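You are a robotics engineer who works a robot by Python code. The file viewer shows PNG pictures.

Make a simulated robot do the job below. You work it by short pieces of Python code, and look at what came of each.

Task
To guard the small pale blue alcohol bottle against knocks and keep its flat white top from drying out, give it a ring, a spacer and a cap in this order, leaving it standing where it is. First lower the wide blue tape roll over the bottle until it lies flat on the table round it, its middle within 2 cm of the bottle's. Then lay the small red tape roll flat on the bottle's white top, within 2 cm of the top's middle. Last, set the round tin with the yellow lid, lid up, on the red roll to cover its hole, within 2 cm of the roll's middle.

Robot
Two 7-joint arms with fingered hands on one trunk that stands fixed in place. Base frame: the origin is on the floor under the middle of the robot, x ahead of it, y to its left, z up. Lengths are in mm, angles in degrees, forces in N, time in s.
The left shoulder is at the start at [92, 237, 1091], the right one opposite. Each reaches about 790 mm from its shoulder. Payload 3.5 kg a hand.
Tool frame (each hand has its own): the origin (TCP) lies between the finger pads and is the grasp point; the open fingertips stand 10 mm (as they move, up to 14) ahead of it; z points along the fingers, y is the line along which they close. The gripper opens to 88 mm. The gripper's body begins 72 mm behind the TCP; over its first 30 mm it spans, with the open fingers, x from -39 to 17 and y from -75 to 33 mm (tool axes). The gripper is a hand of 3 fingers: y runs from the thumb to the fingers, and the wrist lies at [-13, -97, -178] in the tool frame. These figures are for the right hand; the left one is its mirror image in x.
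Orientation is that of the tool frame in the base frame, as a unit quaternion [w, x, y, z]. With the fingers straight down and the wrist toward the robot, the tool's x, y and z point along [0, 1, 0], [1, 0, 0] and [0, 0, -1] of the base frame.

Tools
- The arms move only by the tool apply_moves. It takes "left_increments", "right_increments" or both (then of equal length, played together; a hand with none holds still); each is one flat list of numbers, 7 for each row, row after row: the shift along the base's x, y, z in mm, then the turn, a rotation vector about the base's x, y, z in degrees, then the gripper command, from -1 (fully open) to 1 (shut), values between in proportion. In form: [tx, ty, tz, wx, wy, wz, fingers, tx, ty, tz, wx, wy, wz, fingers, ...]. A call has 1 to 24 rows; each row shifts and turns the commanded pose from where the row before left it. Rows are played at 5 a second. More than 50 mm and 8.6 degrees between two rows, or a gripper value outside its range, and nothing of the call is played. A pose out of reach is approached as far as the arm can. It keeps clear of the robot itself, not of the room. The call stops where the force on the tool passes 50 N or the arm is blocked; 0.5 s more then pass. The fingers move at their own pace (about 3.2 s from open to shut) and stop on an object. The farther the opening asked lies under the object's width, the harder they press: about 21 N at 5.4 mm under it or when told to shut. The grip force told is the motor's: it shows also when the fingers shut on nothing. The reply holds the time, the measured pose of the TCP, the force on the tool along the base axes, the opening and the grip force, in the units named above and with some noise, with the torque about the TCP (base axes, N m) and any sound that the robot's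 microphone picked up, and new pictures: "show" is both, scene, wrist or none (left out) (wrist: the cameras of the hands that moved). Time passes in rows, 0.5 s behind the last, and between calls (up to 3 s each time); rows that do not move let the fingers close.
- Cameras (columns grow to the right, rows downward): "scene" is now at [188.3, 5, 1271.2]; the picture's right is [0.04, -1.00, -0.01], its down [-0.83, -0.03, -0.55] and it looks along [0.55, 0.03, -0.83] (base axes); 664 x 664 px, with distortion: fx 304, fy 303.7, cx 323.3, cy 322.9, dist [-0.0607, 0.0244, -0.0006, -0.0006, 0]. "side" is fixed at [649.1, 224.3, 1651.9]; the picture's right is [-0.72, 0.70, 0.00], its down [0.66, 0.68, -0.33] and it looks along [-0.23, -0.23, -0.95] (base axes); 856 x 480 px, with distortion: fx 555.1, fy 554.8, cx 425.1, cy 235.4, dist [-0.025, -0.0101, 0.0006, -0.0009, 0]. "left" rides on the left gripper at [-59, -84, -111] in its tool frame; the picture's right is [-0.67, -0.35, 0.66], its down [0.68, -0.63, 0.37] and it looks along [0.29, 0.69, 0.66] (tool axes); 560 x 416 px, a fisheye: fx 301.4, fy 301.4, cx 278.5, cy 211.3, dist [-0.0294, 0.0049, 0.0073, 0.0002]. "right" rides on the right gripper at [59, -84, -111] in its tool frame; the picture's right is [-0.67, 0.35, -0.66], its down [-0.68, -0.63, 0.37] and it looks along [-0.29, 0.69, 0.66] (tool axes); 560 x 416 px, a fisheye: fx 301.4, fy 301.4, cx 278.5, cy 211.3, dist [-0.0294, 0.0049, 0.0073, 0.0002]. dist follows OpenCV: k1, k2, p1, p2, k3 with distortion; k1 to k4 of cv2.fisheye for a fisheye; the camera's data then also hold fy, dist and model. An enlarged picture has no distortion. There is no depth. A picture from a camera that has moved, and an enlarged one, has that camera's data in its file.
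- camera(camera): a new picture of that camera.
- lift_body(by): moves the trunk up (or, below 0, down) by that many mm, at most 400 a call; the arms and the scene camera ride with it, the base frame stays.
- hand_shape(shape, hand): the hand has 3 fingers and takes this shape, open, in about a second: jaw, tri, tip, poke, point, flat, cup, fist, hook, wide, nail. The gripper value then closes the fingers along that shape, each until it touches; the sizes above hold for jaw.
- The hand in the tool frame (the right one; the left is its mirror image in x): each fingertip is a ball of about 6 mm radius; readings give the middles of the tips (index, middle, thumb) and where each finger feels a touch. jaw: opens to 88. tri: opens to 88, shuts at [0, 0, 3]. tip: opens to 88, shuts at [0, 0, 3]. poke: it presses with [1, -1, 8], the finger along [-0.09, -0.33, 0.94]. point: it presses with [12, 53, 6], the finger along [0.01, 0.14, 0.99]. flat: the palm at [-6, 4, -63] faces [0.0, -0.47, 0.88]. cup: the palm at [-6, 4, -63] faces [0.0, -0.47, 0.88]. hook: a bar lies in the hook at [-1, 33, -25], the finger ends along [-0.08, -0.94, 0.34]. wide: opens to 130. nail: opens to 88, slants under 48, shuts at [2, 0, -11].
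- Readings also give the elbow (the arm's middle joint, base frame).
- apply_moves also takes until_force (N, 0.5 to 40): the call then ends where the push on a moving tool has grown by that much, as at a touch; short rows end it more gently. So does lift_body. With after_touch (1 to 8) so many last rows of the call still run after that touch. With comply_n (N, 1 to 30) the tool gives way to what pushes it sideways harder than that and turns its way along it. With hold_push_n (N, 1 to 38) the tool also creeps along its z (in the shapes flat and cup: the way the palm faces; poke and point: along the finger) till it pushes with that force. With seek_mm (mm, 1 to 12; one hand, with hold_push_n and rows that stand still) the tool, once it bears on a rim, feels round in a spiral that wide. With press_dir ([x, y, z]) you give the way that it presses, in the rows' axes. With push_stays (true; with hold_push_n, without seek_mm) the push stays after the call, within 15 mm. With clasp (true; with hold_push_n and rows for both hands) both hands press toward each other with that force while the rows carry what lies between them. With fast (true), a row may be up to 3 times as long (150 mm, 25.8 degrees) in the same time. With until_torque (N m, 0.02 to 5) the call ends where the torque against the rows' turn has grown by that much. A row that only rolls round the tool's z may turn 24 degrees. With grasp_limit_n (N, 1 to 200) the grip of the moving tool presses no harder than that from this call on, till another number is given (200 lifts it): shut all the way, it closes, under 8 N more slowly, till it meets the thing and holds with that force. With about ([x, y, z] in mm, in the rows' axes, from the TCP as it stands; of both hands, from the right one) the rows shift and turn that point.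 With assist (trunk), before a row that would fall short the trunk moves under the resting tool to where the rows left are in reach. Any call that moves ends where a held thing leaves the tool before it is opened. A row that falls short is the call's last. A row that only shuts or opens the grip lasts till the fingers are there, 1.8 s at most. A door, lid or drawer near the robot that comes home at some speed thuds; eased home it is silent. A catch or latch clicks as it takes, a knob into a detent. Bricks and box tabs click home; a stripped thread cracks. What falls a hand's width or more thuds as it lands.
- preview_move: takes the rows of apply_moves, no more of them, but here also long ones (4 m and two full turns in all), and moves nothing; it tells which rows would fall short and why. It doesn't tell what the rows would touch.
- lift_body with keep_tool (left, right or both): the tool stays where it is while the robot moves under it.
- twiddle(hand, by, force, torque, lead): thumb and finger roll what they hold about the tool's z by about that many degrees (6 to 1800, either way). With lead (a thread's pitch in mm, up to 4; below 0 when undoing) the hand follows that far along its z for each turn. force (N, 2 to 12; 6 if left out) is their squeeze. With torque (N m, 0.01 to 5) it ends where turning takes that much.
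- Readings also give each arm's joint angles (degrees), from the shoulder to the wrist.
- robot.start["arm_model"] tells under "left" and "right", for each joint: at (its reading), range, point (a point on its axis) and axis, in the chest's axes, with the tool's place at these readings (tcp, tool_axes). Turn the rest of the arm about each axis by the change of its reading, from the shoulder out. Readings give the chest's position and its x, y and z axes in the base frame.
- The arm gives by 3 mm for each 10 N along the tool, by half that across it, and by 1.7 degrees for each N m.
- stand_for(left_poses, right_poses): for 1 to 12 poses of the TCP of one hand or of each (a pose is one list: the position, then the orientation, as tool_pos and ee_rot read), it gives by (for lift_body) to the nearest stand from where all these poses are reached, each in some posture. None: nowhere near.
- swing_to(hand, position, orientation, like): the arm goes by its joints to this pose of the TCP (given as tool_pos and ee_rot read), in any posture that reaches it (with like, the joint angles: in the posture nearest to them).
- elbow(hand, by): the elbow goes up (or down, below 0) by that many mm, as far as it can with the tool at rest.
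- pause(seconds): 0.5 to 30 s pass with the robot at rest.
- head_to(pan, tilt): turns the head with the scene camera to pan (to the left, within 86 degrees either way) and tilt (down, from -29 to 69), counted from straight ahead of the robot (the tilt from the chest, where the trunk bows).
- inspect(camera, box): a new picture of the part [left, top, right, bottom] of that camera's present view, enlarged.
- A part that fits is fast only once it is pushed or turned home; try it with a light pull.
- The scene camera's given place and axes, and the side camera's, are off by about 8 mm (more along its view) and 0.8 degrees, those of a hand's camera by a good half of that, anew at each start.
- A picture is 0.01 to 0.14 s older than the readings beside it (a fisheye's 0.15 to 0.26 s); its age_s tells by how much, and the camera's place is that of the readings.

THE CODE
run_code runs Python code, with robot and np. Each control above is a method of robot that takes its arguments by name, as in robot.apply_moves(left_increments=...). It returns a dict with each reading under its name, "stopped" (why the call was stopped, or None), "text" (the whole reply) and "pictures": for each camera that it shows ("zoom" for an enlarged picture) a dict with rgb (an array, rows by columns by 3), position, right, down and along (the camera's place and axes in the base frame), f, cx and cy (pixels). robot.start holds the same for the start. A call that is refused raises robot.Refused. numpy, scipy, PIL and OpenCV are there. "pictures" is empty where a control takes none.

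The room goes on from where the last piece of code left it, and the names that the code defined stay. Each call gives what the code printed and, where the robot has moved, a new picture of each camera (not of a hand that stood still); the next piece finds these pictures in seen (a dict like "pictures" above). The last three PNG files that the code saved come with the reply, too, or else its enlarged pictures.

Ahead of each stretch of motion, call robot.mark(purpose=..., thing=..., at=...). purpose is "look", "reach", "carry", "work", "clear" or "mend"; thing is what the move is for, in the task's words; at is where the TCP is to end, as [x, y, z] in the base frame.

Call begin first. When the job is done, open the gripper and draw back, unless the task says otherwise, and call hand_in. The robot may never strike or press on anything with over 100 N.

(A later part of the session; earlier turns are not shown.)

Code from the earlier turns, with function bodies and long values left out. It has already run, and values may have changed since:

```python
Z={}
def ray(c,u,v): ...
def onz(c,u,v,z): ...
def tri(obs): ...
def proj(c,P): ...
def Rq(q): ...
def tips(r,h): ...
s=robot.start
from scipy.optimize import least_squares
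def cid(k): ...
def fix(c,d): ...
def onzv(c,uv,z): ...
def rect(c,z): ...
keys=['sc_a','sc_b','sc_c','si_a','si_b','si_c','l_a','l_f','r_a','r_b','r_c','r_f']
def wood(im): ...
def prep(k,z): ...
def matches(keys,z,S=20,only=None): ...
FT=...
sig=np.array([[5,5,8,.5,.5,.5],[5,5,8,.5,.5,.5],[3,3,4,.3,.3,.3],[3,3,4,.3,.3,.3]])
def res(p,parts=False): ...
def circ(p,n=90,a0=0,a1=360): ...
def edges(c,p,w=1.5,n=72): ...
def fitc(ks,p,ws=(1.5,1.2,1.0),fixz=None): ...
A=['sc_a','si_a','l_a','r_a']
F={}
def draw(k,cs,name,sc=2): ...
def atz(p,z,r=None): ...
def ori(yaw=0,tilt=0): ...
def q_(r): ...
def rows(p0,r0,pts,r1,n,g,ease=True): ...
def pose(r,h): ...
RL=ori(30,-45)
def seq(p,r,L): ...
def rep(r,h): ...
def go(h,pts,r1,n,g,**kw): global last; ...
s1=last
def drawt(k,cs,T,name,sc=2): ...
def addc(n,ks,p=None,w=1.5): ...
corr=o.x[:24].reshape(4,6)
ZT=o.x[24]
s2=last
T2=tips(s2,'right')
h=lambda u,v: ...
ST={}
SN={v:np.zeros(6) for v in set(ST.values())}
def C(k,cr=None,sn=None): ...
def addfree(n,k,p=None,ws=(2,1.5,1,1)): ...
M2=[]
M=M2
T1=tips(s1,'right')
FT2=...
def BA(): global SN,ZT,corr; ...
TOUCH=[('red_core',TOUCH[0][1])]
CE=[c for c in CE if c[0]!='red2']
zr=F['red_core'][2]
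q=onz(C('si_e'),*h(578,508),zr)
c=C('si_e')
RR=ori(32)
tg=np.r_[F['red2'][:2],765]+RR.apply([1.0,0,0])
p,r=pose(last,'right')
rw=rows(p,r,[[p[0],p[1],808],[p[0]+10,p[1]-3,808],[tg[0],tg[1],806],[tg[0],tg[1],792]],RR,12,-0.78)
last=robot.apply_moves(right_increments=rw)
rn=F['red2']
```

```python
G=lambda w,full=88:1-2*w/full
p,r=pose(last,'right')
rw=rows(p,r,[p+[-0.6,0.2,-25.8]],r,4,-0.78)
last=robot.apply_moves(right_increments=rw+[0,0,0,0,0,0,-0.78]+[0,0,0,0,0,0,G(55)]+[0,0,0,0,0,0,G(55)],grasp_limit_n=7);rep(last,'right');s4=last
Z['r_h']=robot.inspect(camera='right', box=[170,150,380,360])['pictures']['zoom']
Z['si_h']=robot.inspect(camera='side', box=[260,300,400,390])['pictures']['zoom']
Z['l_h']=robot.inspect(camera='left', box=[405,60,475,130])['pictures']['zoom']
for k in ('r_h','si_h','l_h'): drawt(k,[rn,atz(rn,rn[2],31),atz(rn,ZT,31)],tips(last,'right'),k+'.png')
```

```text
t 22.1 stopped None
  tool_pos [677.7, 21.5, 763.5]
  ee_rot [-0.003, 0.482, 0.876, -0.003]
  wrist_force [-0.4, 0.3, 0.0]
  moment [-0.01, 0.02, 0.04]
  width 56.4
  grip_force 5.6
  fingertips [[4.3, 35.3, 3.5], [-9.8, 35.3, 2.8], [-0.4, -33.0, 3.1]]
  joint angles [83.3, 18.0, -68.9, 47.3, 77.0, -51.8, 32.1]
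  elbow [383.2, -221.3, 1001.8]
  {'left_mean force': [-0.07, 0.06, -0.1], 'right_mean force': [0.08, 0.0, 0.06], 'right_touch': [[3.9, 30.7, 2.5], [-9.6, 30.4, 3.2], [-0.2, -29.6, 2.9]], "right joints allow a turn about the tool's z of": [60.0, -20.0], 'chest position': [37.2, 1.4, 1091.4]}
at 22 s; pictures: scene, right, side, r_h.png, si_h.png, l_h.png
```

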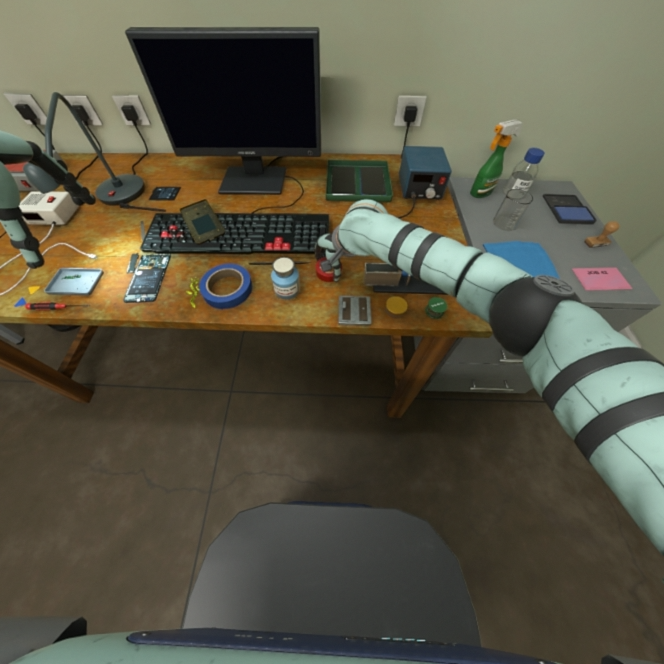

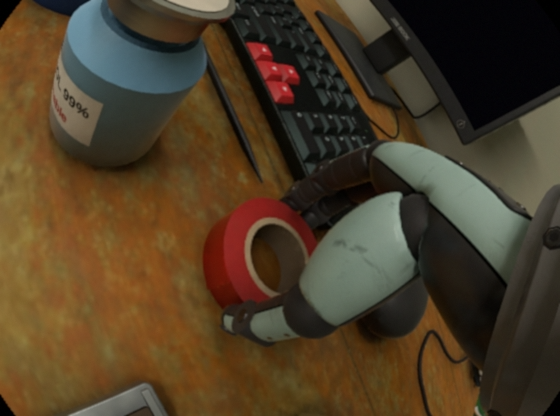

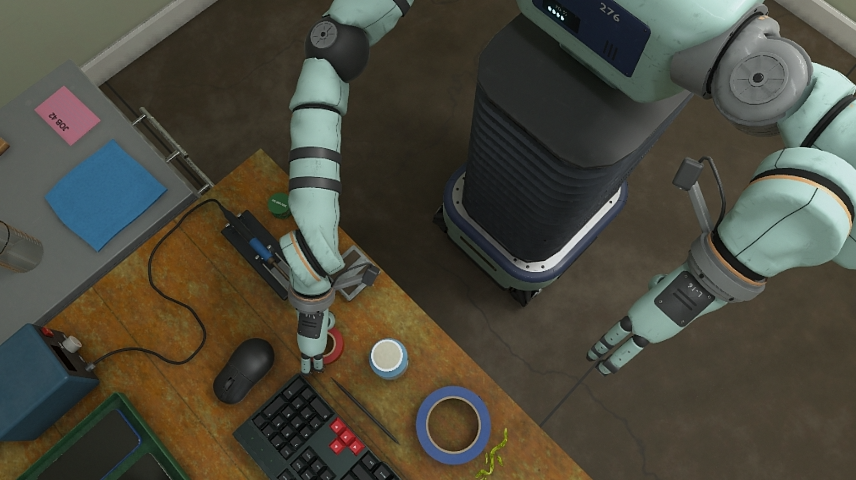

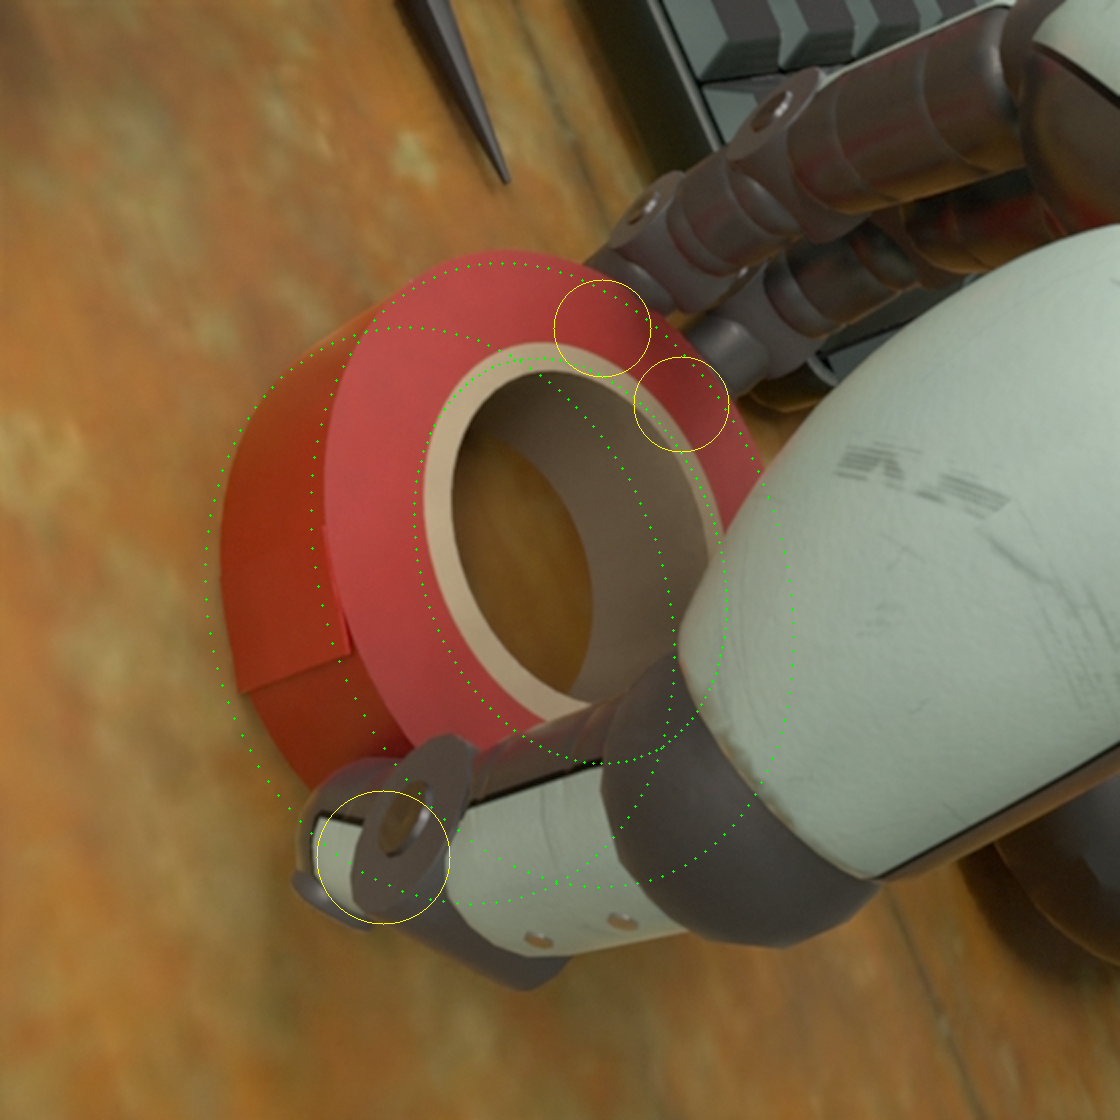

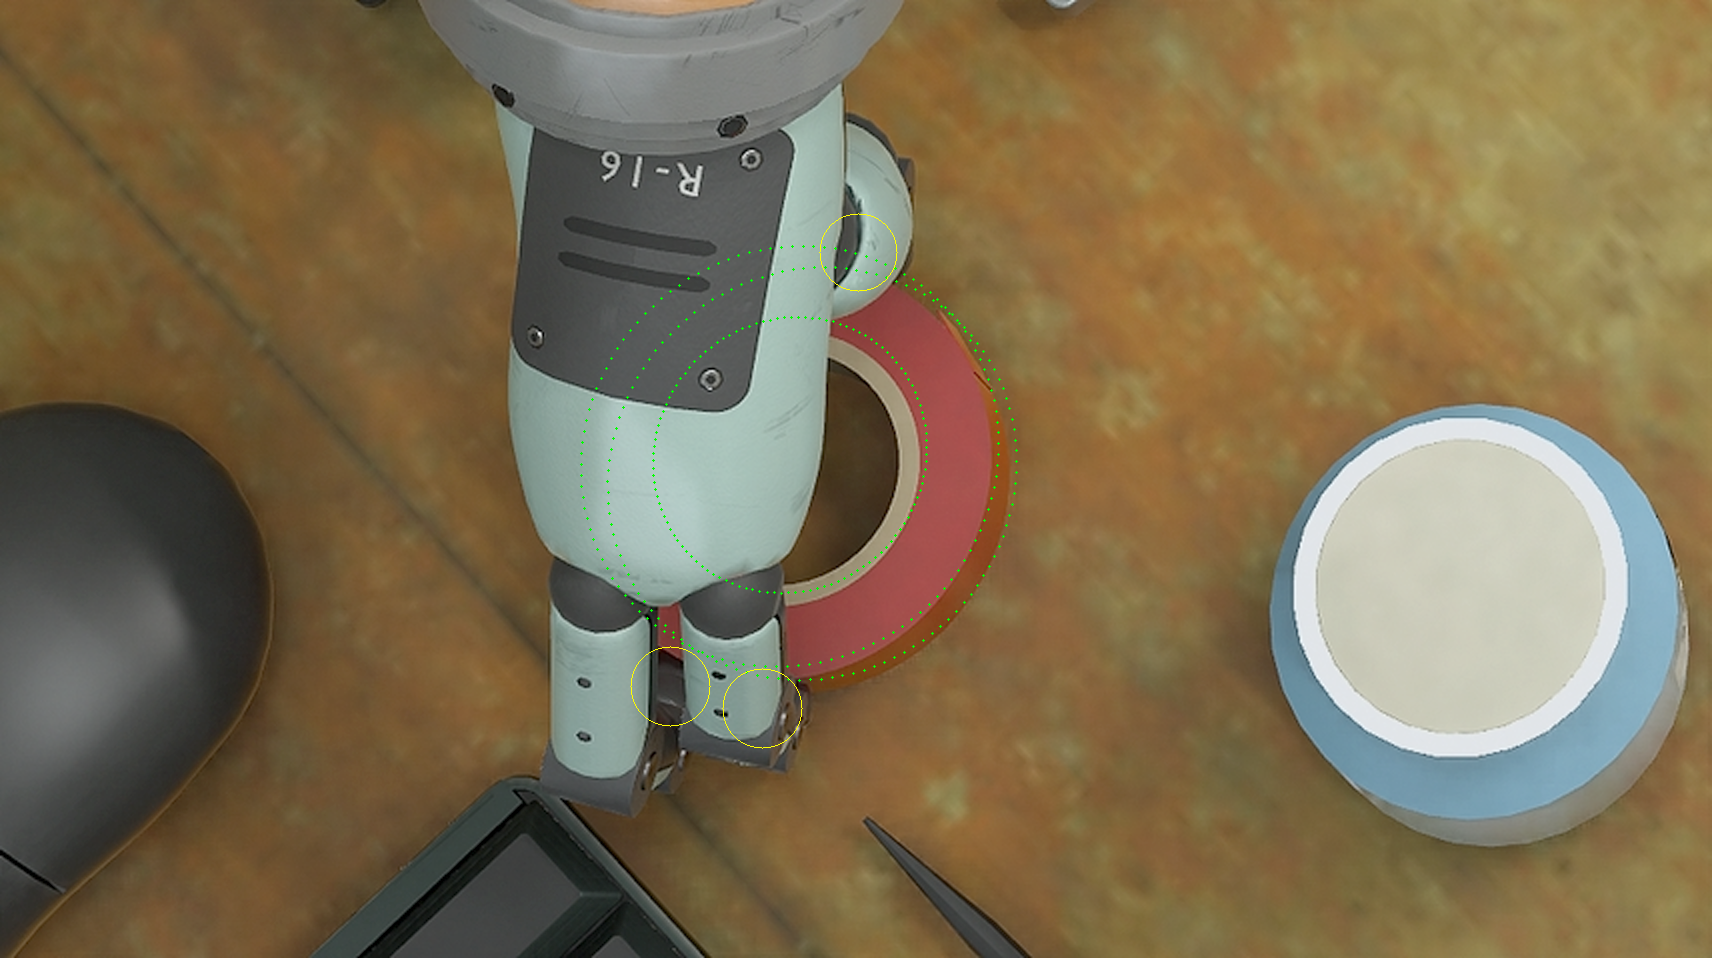

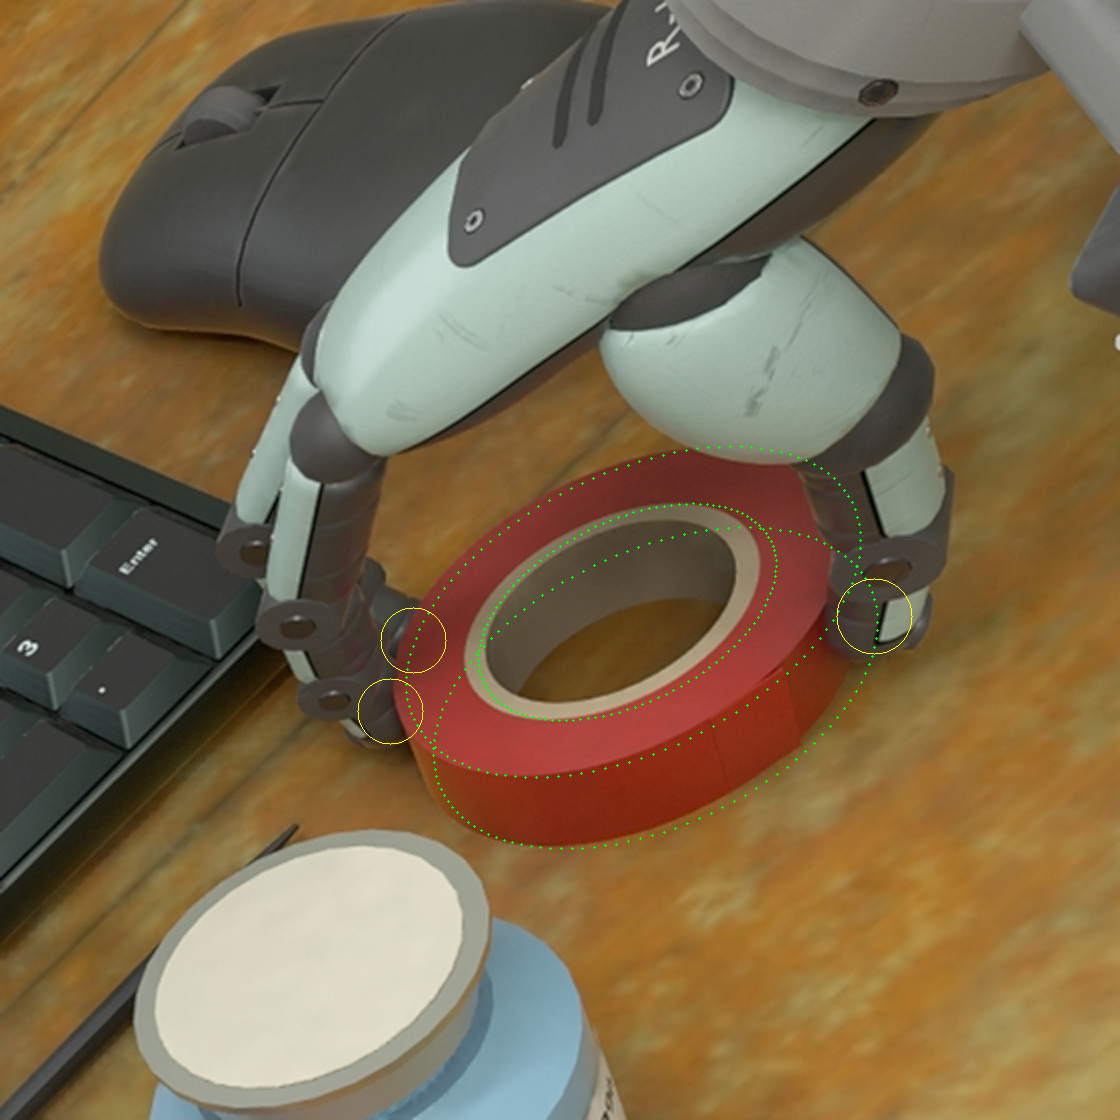

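```python
rg,e=fitc(['l_h'],[679.7,21.7,rn[2],20.4],ws=(2,1.5,1),fixz=rn[2]);print(rg,e)
red_tcp0=np.array([677.2,21.9,764.0])
robot.mark(purpose='carry',thing='small red tape roll',at=[635,-25,868])
p,r=pose(last,'right')
go('right',[[p[0],p[1],850],[635,-25,868]],r,8,G(55));s5=last
Z['r_i']=robot.inspect(camera='right', box=[170,150,380,360])['pictures']['zoom']
```

```text
[679.42  21.89 770.9   20.34] 0.05
t 24.2 stopped None
  tool_pos [633.3, -24.0, 868.5]
  ee_rot [-0.003, 0.483, 0.876, -0.003]
  wrist_force [0.6, -0.3, -1.4]
  moment [0.03, 0.04, 0.01]
  width 56.7
  grip_force 6.2
  fingertips [[4.3, 35.3, 3.5], [-8.7, 34.7, 2.9], [0.8, -32.3, 2.0]]
  joint angles [87.1, 38.9, -68.2, 80.9, 81.8, -66.7, 51.0]
  elbow [384.3, -319.0, 1058.5]
  {'right_touch': [[3.6, 31.2, 3.4], [-7.8, 30.7, 2.9], [-1.4, -29.1, 2.1]], "right joints allow a turn about the tool's z of": [110.0, -70.0], 'chest position': [37.1, 0.9, 1091.5]}
at 24 s; pictures: scene, right, side, 048_zoom.png
```

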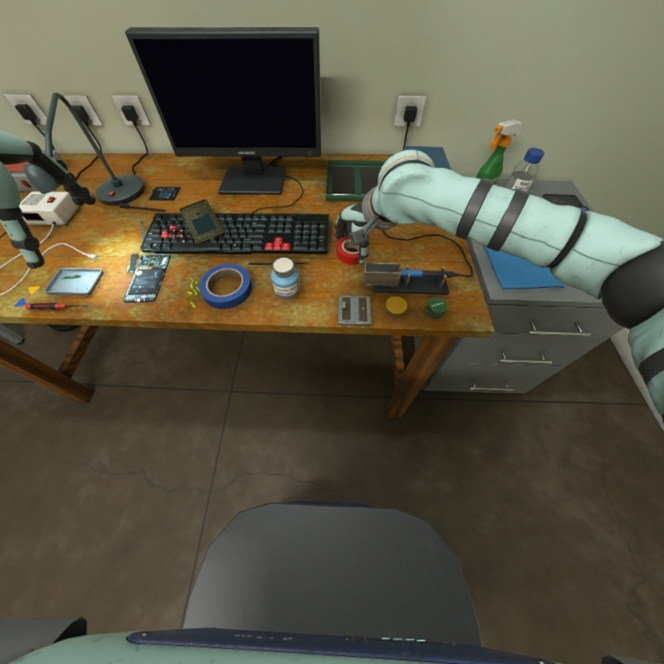

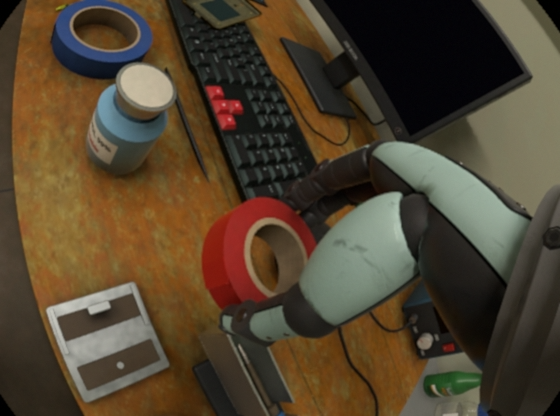

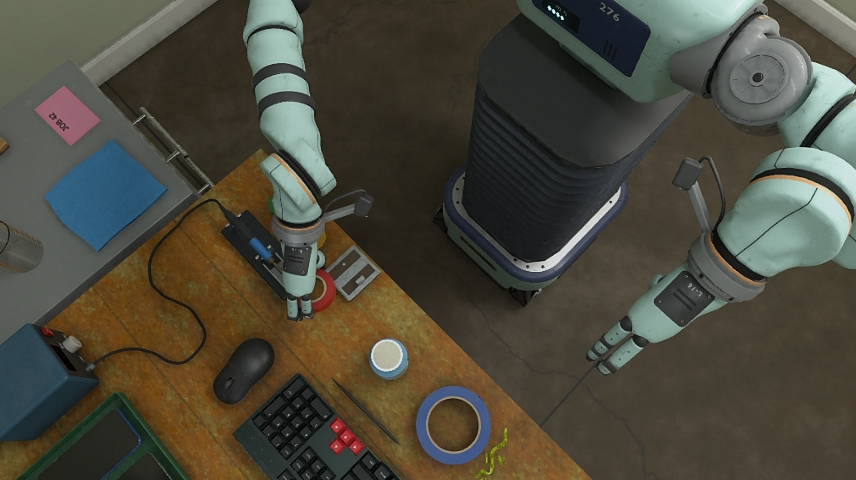

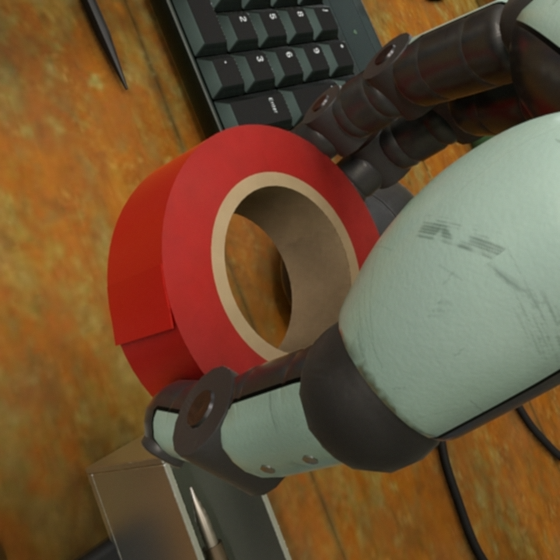

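```python
robot.mark(purpose='reach',thing='wide blue tape roll',at=[622,246,764])
last=robot.hand_shape(shape='wide',hand='left');rep(last,'left')
go('left',[[610,255,930],[622,246,800]],RL,14,-1);s6=last
Z['l_j']=robot.inspect(camera='left', box=[200,130,460,390])['pictures']['zoom']
Z['si_j']=robot.inspect(camera='side', box=[380,350,580,480])['pictures']['zoom']
Z['sc_j']=robot.inspect(camera='scene', box=[160,220,280,340])['pictures']['zoom']
Z['r_j']=robot.inspect(camera='right', box=[40,0,200,160])['pictures']['zoom']
b=F['blue_core']
for k in ('l_j','si_j','sc_j'): drawt(k,[b,atz(b,b[2],56),atz(b,ZT,56)],tips(last,'left'),k+'.png')
print(tips(last,'left'))
```

```text
t 25.1 stopped None
  tool_pos [432.2, 299.8, 1079.7]
  ee_rot [0.0, 0.707, 0.707, -0.001]
  wrist_force [0.7, -0.4, 0.2]
  moment [-0.01, -0.02, -0.05]
  width 128.1
  grip_force 0.1
  fingertips [[-5.7, 69.9, -11.1], [8.9, 69.6, -10.1], [1.3, -70.2, -11.7]]
  joint angles [64.5, 103.2, -19.5, 129.8, 121.6, -97.2, 83.0]
  elbow [150.6, 520.5, 1182.0]
  {'right_touch': [[3.9, 31.4, 2.8], [-8.2, 32.0, 3.4], [-1.3, -29.2, 3.3]], 'chest position': [37.2, 1.0, 1091.5]}
t 29.1 stopped None
  tool_pos [621.4, 244.7, 801.5]
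  ee_rot [0.33, 0.462, 0.8, -0.192]
  wrist_force [0.3, 0.1, 0.5]
  moment [0.0, 0.01, 0.01]
  width 128.8
  grip_force 0.1
  fingertips [[-5.3, 70.6, -12.6], [8.9, 71.1, -10.6], [-0.1, -70.9, -12.4]]
  joint angles [35.0, 53.2, -27.7, 99.9, 44.2, -50.4, 104.1]
  elbow [216.8, 453.5, 920.4]
  {'right_touch': [[3.7, 31.6, 3.9], [-9.2, 30.8, 3.0], [-1.2, -28.7, 1.9]], "left joints allow a turn about the tool's z of": [150.0, -70.0], 'chest position': [37.6, 0.8, 1091.5]}
[[680.04 284.4  814.  ]
 [676.14 292.13 802.56]
 [555.64 216.86 810.51]]
at 29 s; pictures: scene, left, side, l_j.png, si_j.png, sc_j.png
```

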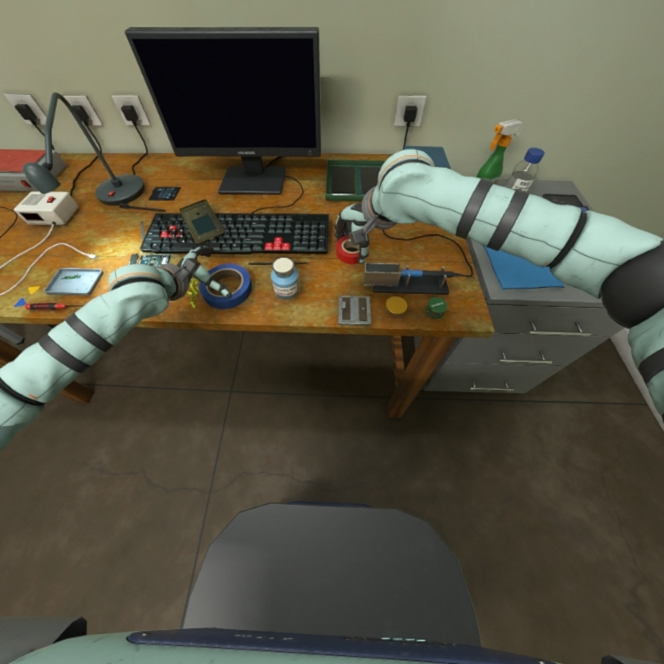

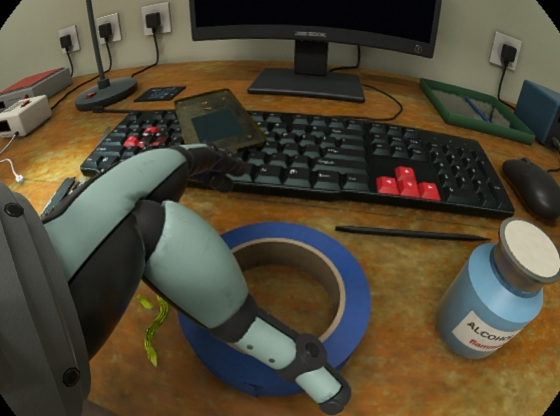

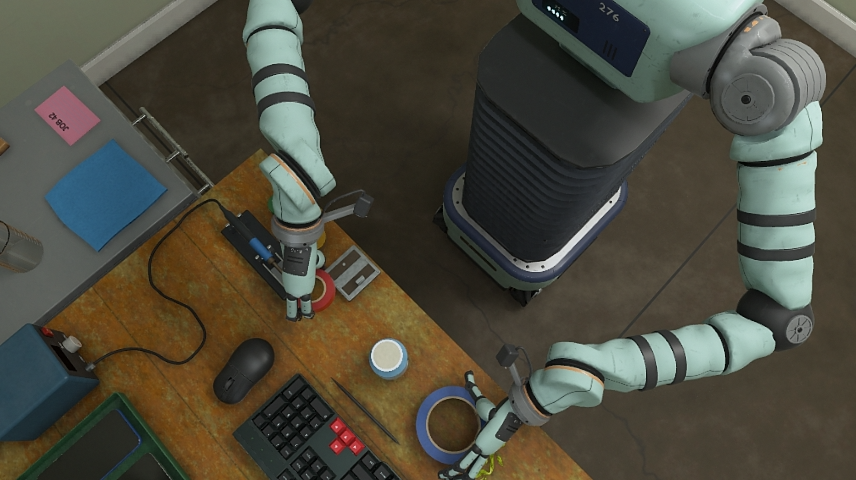

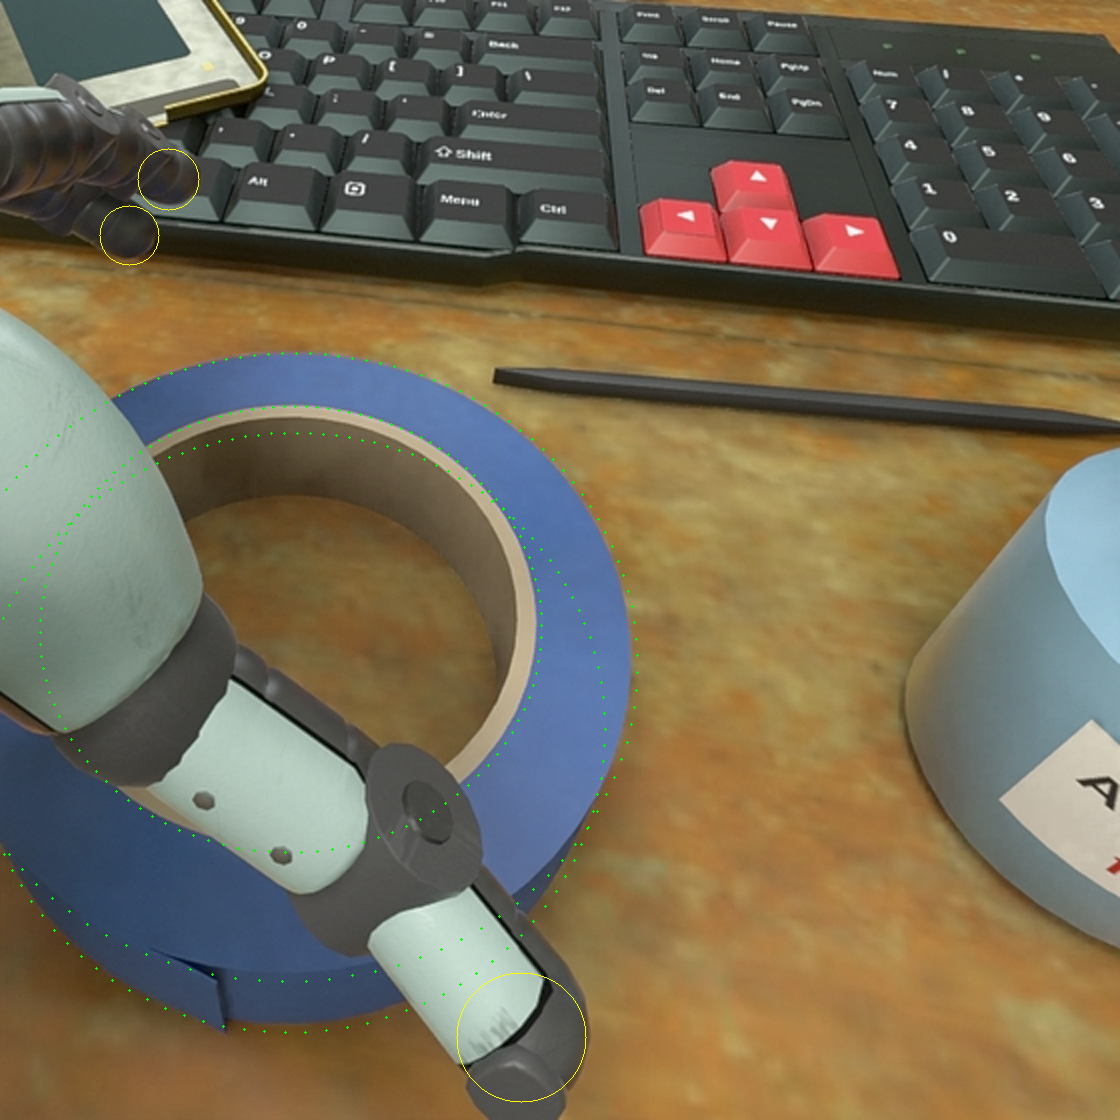

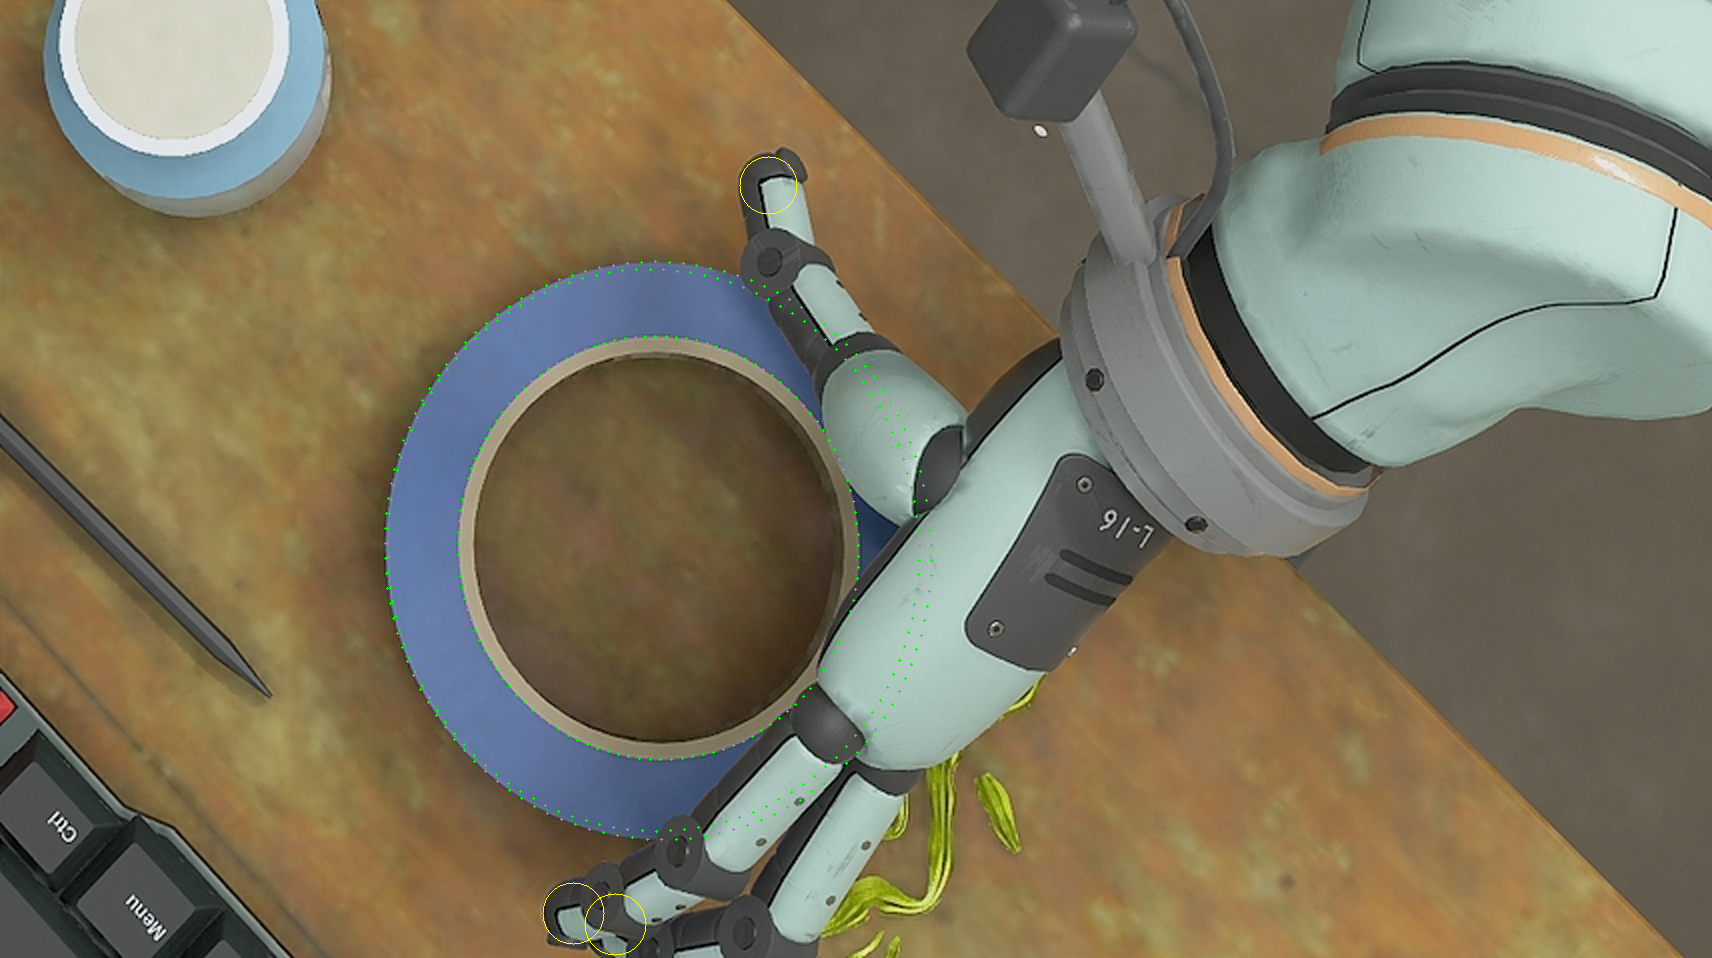

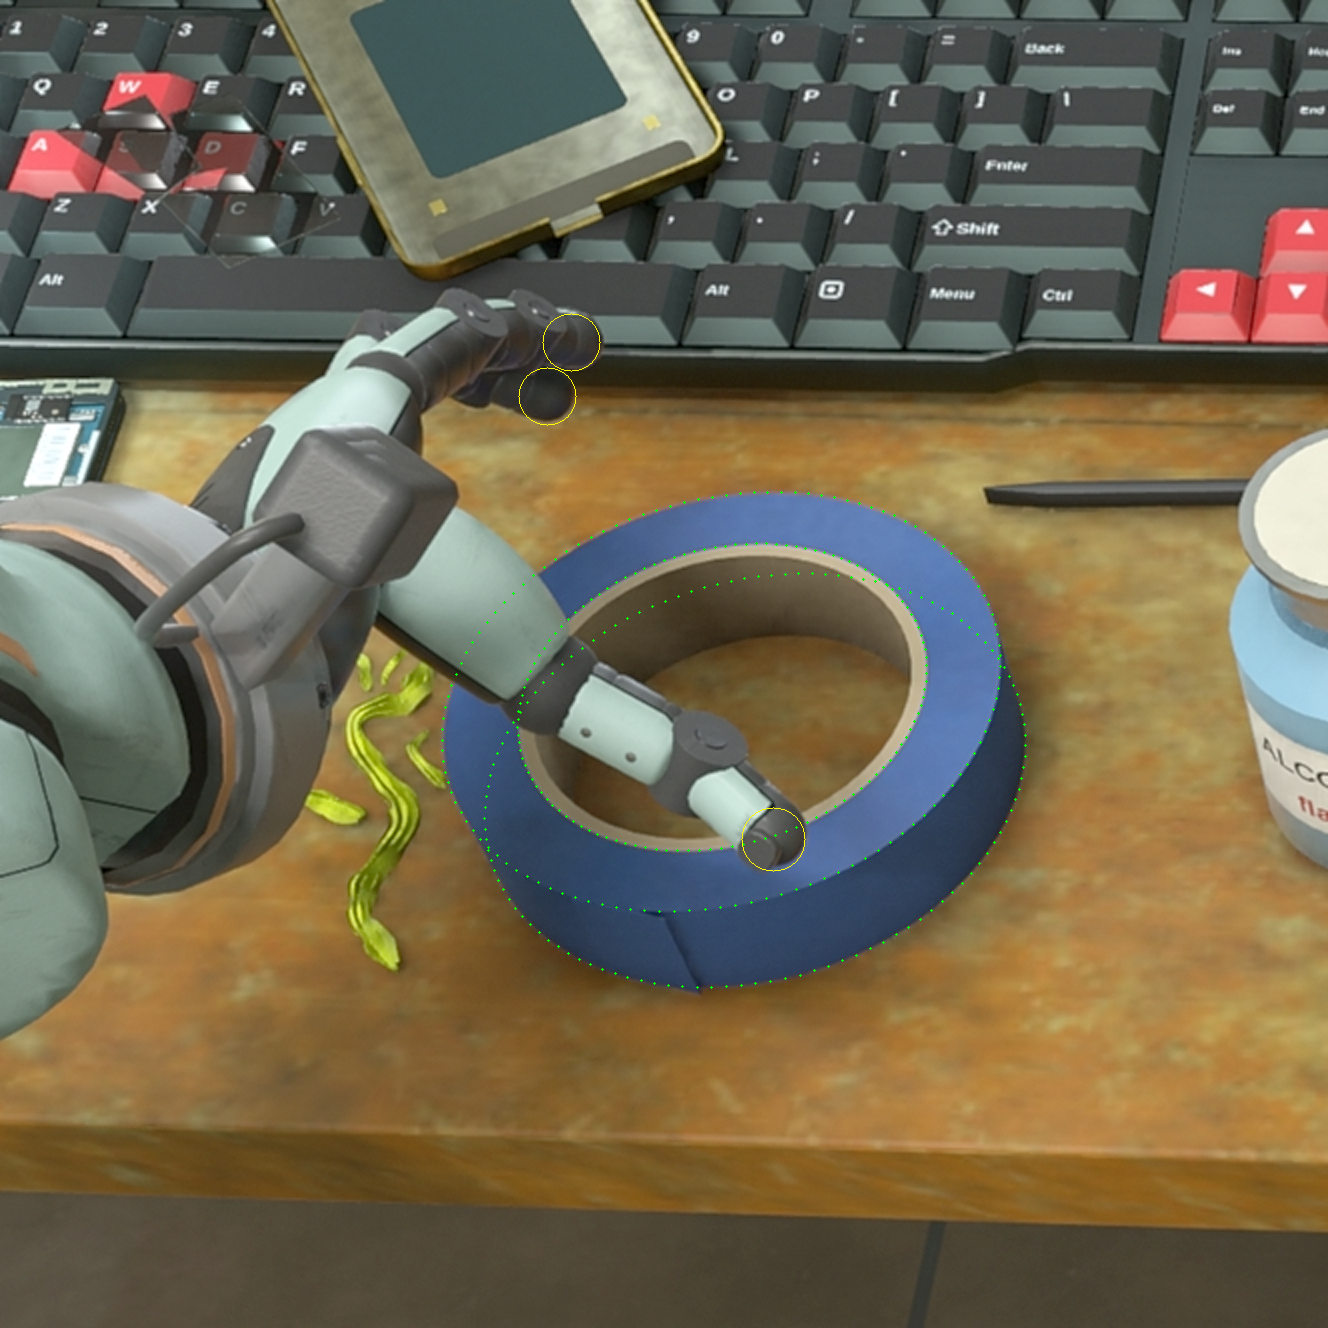

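```python
def totool(st,hd,P):
    p,r=pose(st,hd);return r.inv().apply(np.array(P)-p)
W={};J={}
for n,ob in dict(thIP=[('si_j',770,260),('sc_j',712,738),('l_j',428,813)],thMCP=[('si_j',866,378),('sc_j',548,680),('l_j',135,680)],ixPIP=[('si_j',678,852),('sc_j',478,315),('l_j',88,105)],ixDIP=[('si_j',604,888),('sc_j',535,313),('l_j',150,130)],ixMCP=[('si_j',828,722),('sc_j',385,385)]).items():
    P,e=tri([(C(k),*h(u,v)) for k,u,v in ob]);W[n]=totool(s6,'left',P);print('wide',n,P,e,W[n])
for n,ob in dict(thIP=[('sc_lh',343,978),('l_f',781,760)],thMCP=[('sc_lh',115,665),('l_f',465,650)],ixPIP=[('sc_lh',708,371),('l_f',436,88)],ixDIP=[('sc_lh',850,497),('l_f',527,133)]).items():
    P,e=tri([(C(k),*h(u,v)) for k,u,v in ob]);J[n]=totool(s,'left',P);print('jaw',n,P,e,J[n])
print(tips(s6,'left'))
print(tri([(C('si_j'),*h(770,182)),(C('sc_j'),*h(772,835)),(C('l_j'),*h(522,1035))]),tri([(C('si_j'),*h(572,912)),(C('sc_j'),*h(574,338)),(C('l_j'),*h(168,175))]))
Z['r_j']=robot.inspect(camera='right', box=[40,0,230,100])['pictures']['zoom']
```

```text
wide thIP [567.7 227.2 824.8] [0.4, 0.4, 0.6] [ -8.12 -55.32 -24.62]
wide thMCP [571.3 255.2 835.2] [0.3, 0.6, 0.3] [  0.42 -38.25 -47.88]
wide ixPIP [657.7 288.3 842.1] [0.2, 0.3, 0.2] [-14.82  53.12 -42.73]
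wide ixDIP [672.1 284.2 829.6] [0.2, 0.4, 0.3] [-13.61  63.58 -26.31]
wide ixMCP [622.3 290.9 857.3] [0.3, 0.3] [-11.39  23.71 -67.51]
jaw thIP [ 386.4  290.6 1097.1] [0.2, 0.2] [ -9.28 -45.72 -17.35]
jaw thMCP [ 396.2  295.1 1124.7] [1.1, 1.1] [ -4.74 -35.96 -44.96]
jaw ixPIP [ 467.6  285.4 1111.6] [0.3, 0.3] [-14.45  35.45 -31.97]
jaw ixDIP [ 474.9  286.9 1091.9] [0.3, 0.3] [-12.98  42.78 -12.28]
[[680.04 284.4  814.  ]
 [676.14 292.13 802.56]
 [555.64 216.86 810.51]]
(array([555.3, 216.8, 812.2]), [0.2, 0.2, 0.3]) (array([680.1, 283.9, 815.1]), [0.1, 0.4, 0.4])
at 29 s; pictures: 057_zoom.png
```

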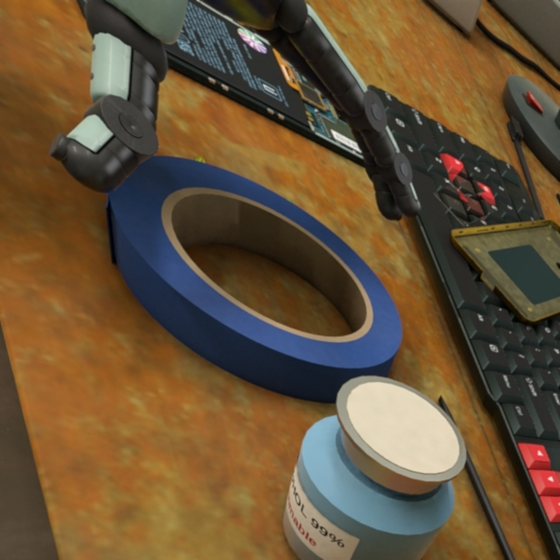

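```python
Z['r_k']=robot.inspect(camera='right', box=[105,0,175,45])['pictures']['zoom']
Z['si_k']=robot.inspect(camera='side', box=[410,400,530,480])['pictures']['zoom']
Z['l_k']=robot.inspect(camera='left', box=[160,120,260,220])['pictures']['zoom']
for k in ('r_k','si_k','l_k'): drawt(k,[],tips(last,'left'),k+'.png')
```

```text
at 29 s; pictures: r_k.png, si_k.png, l_k.png
```

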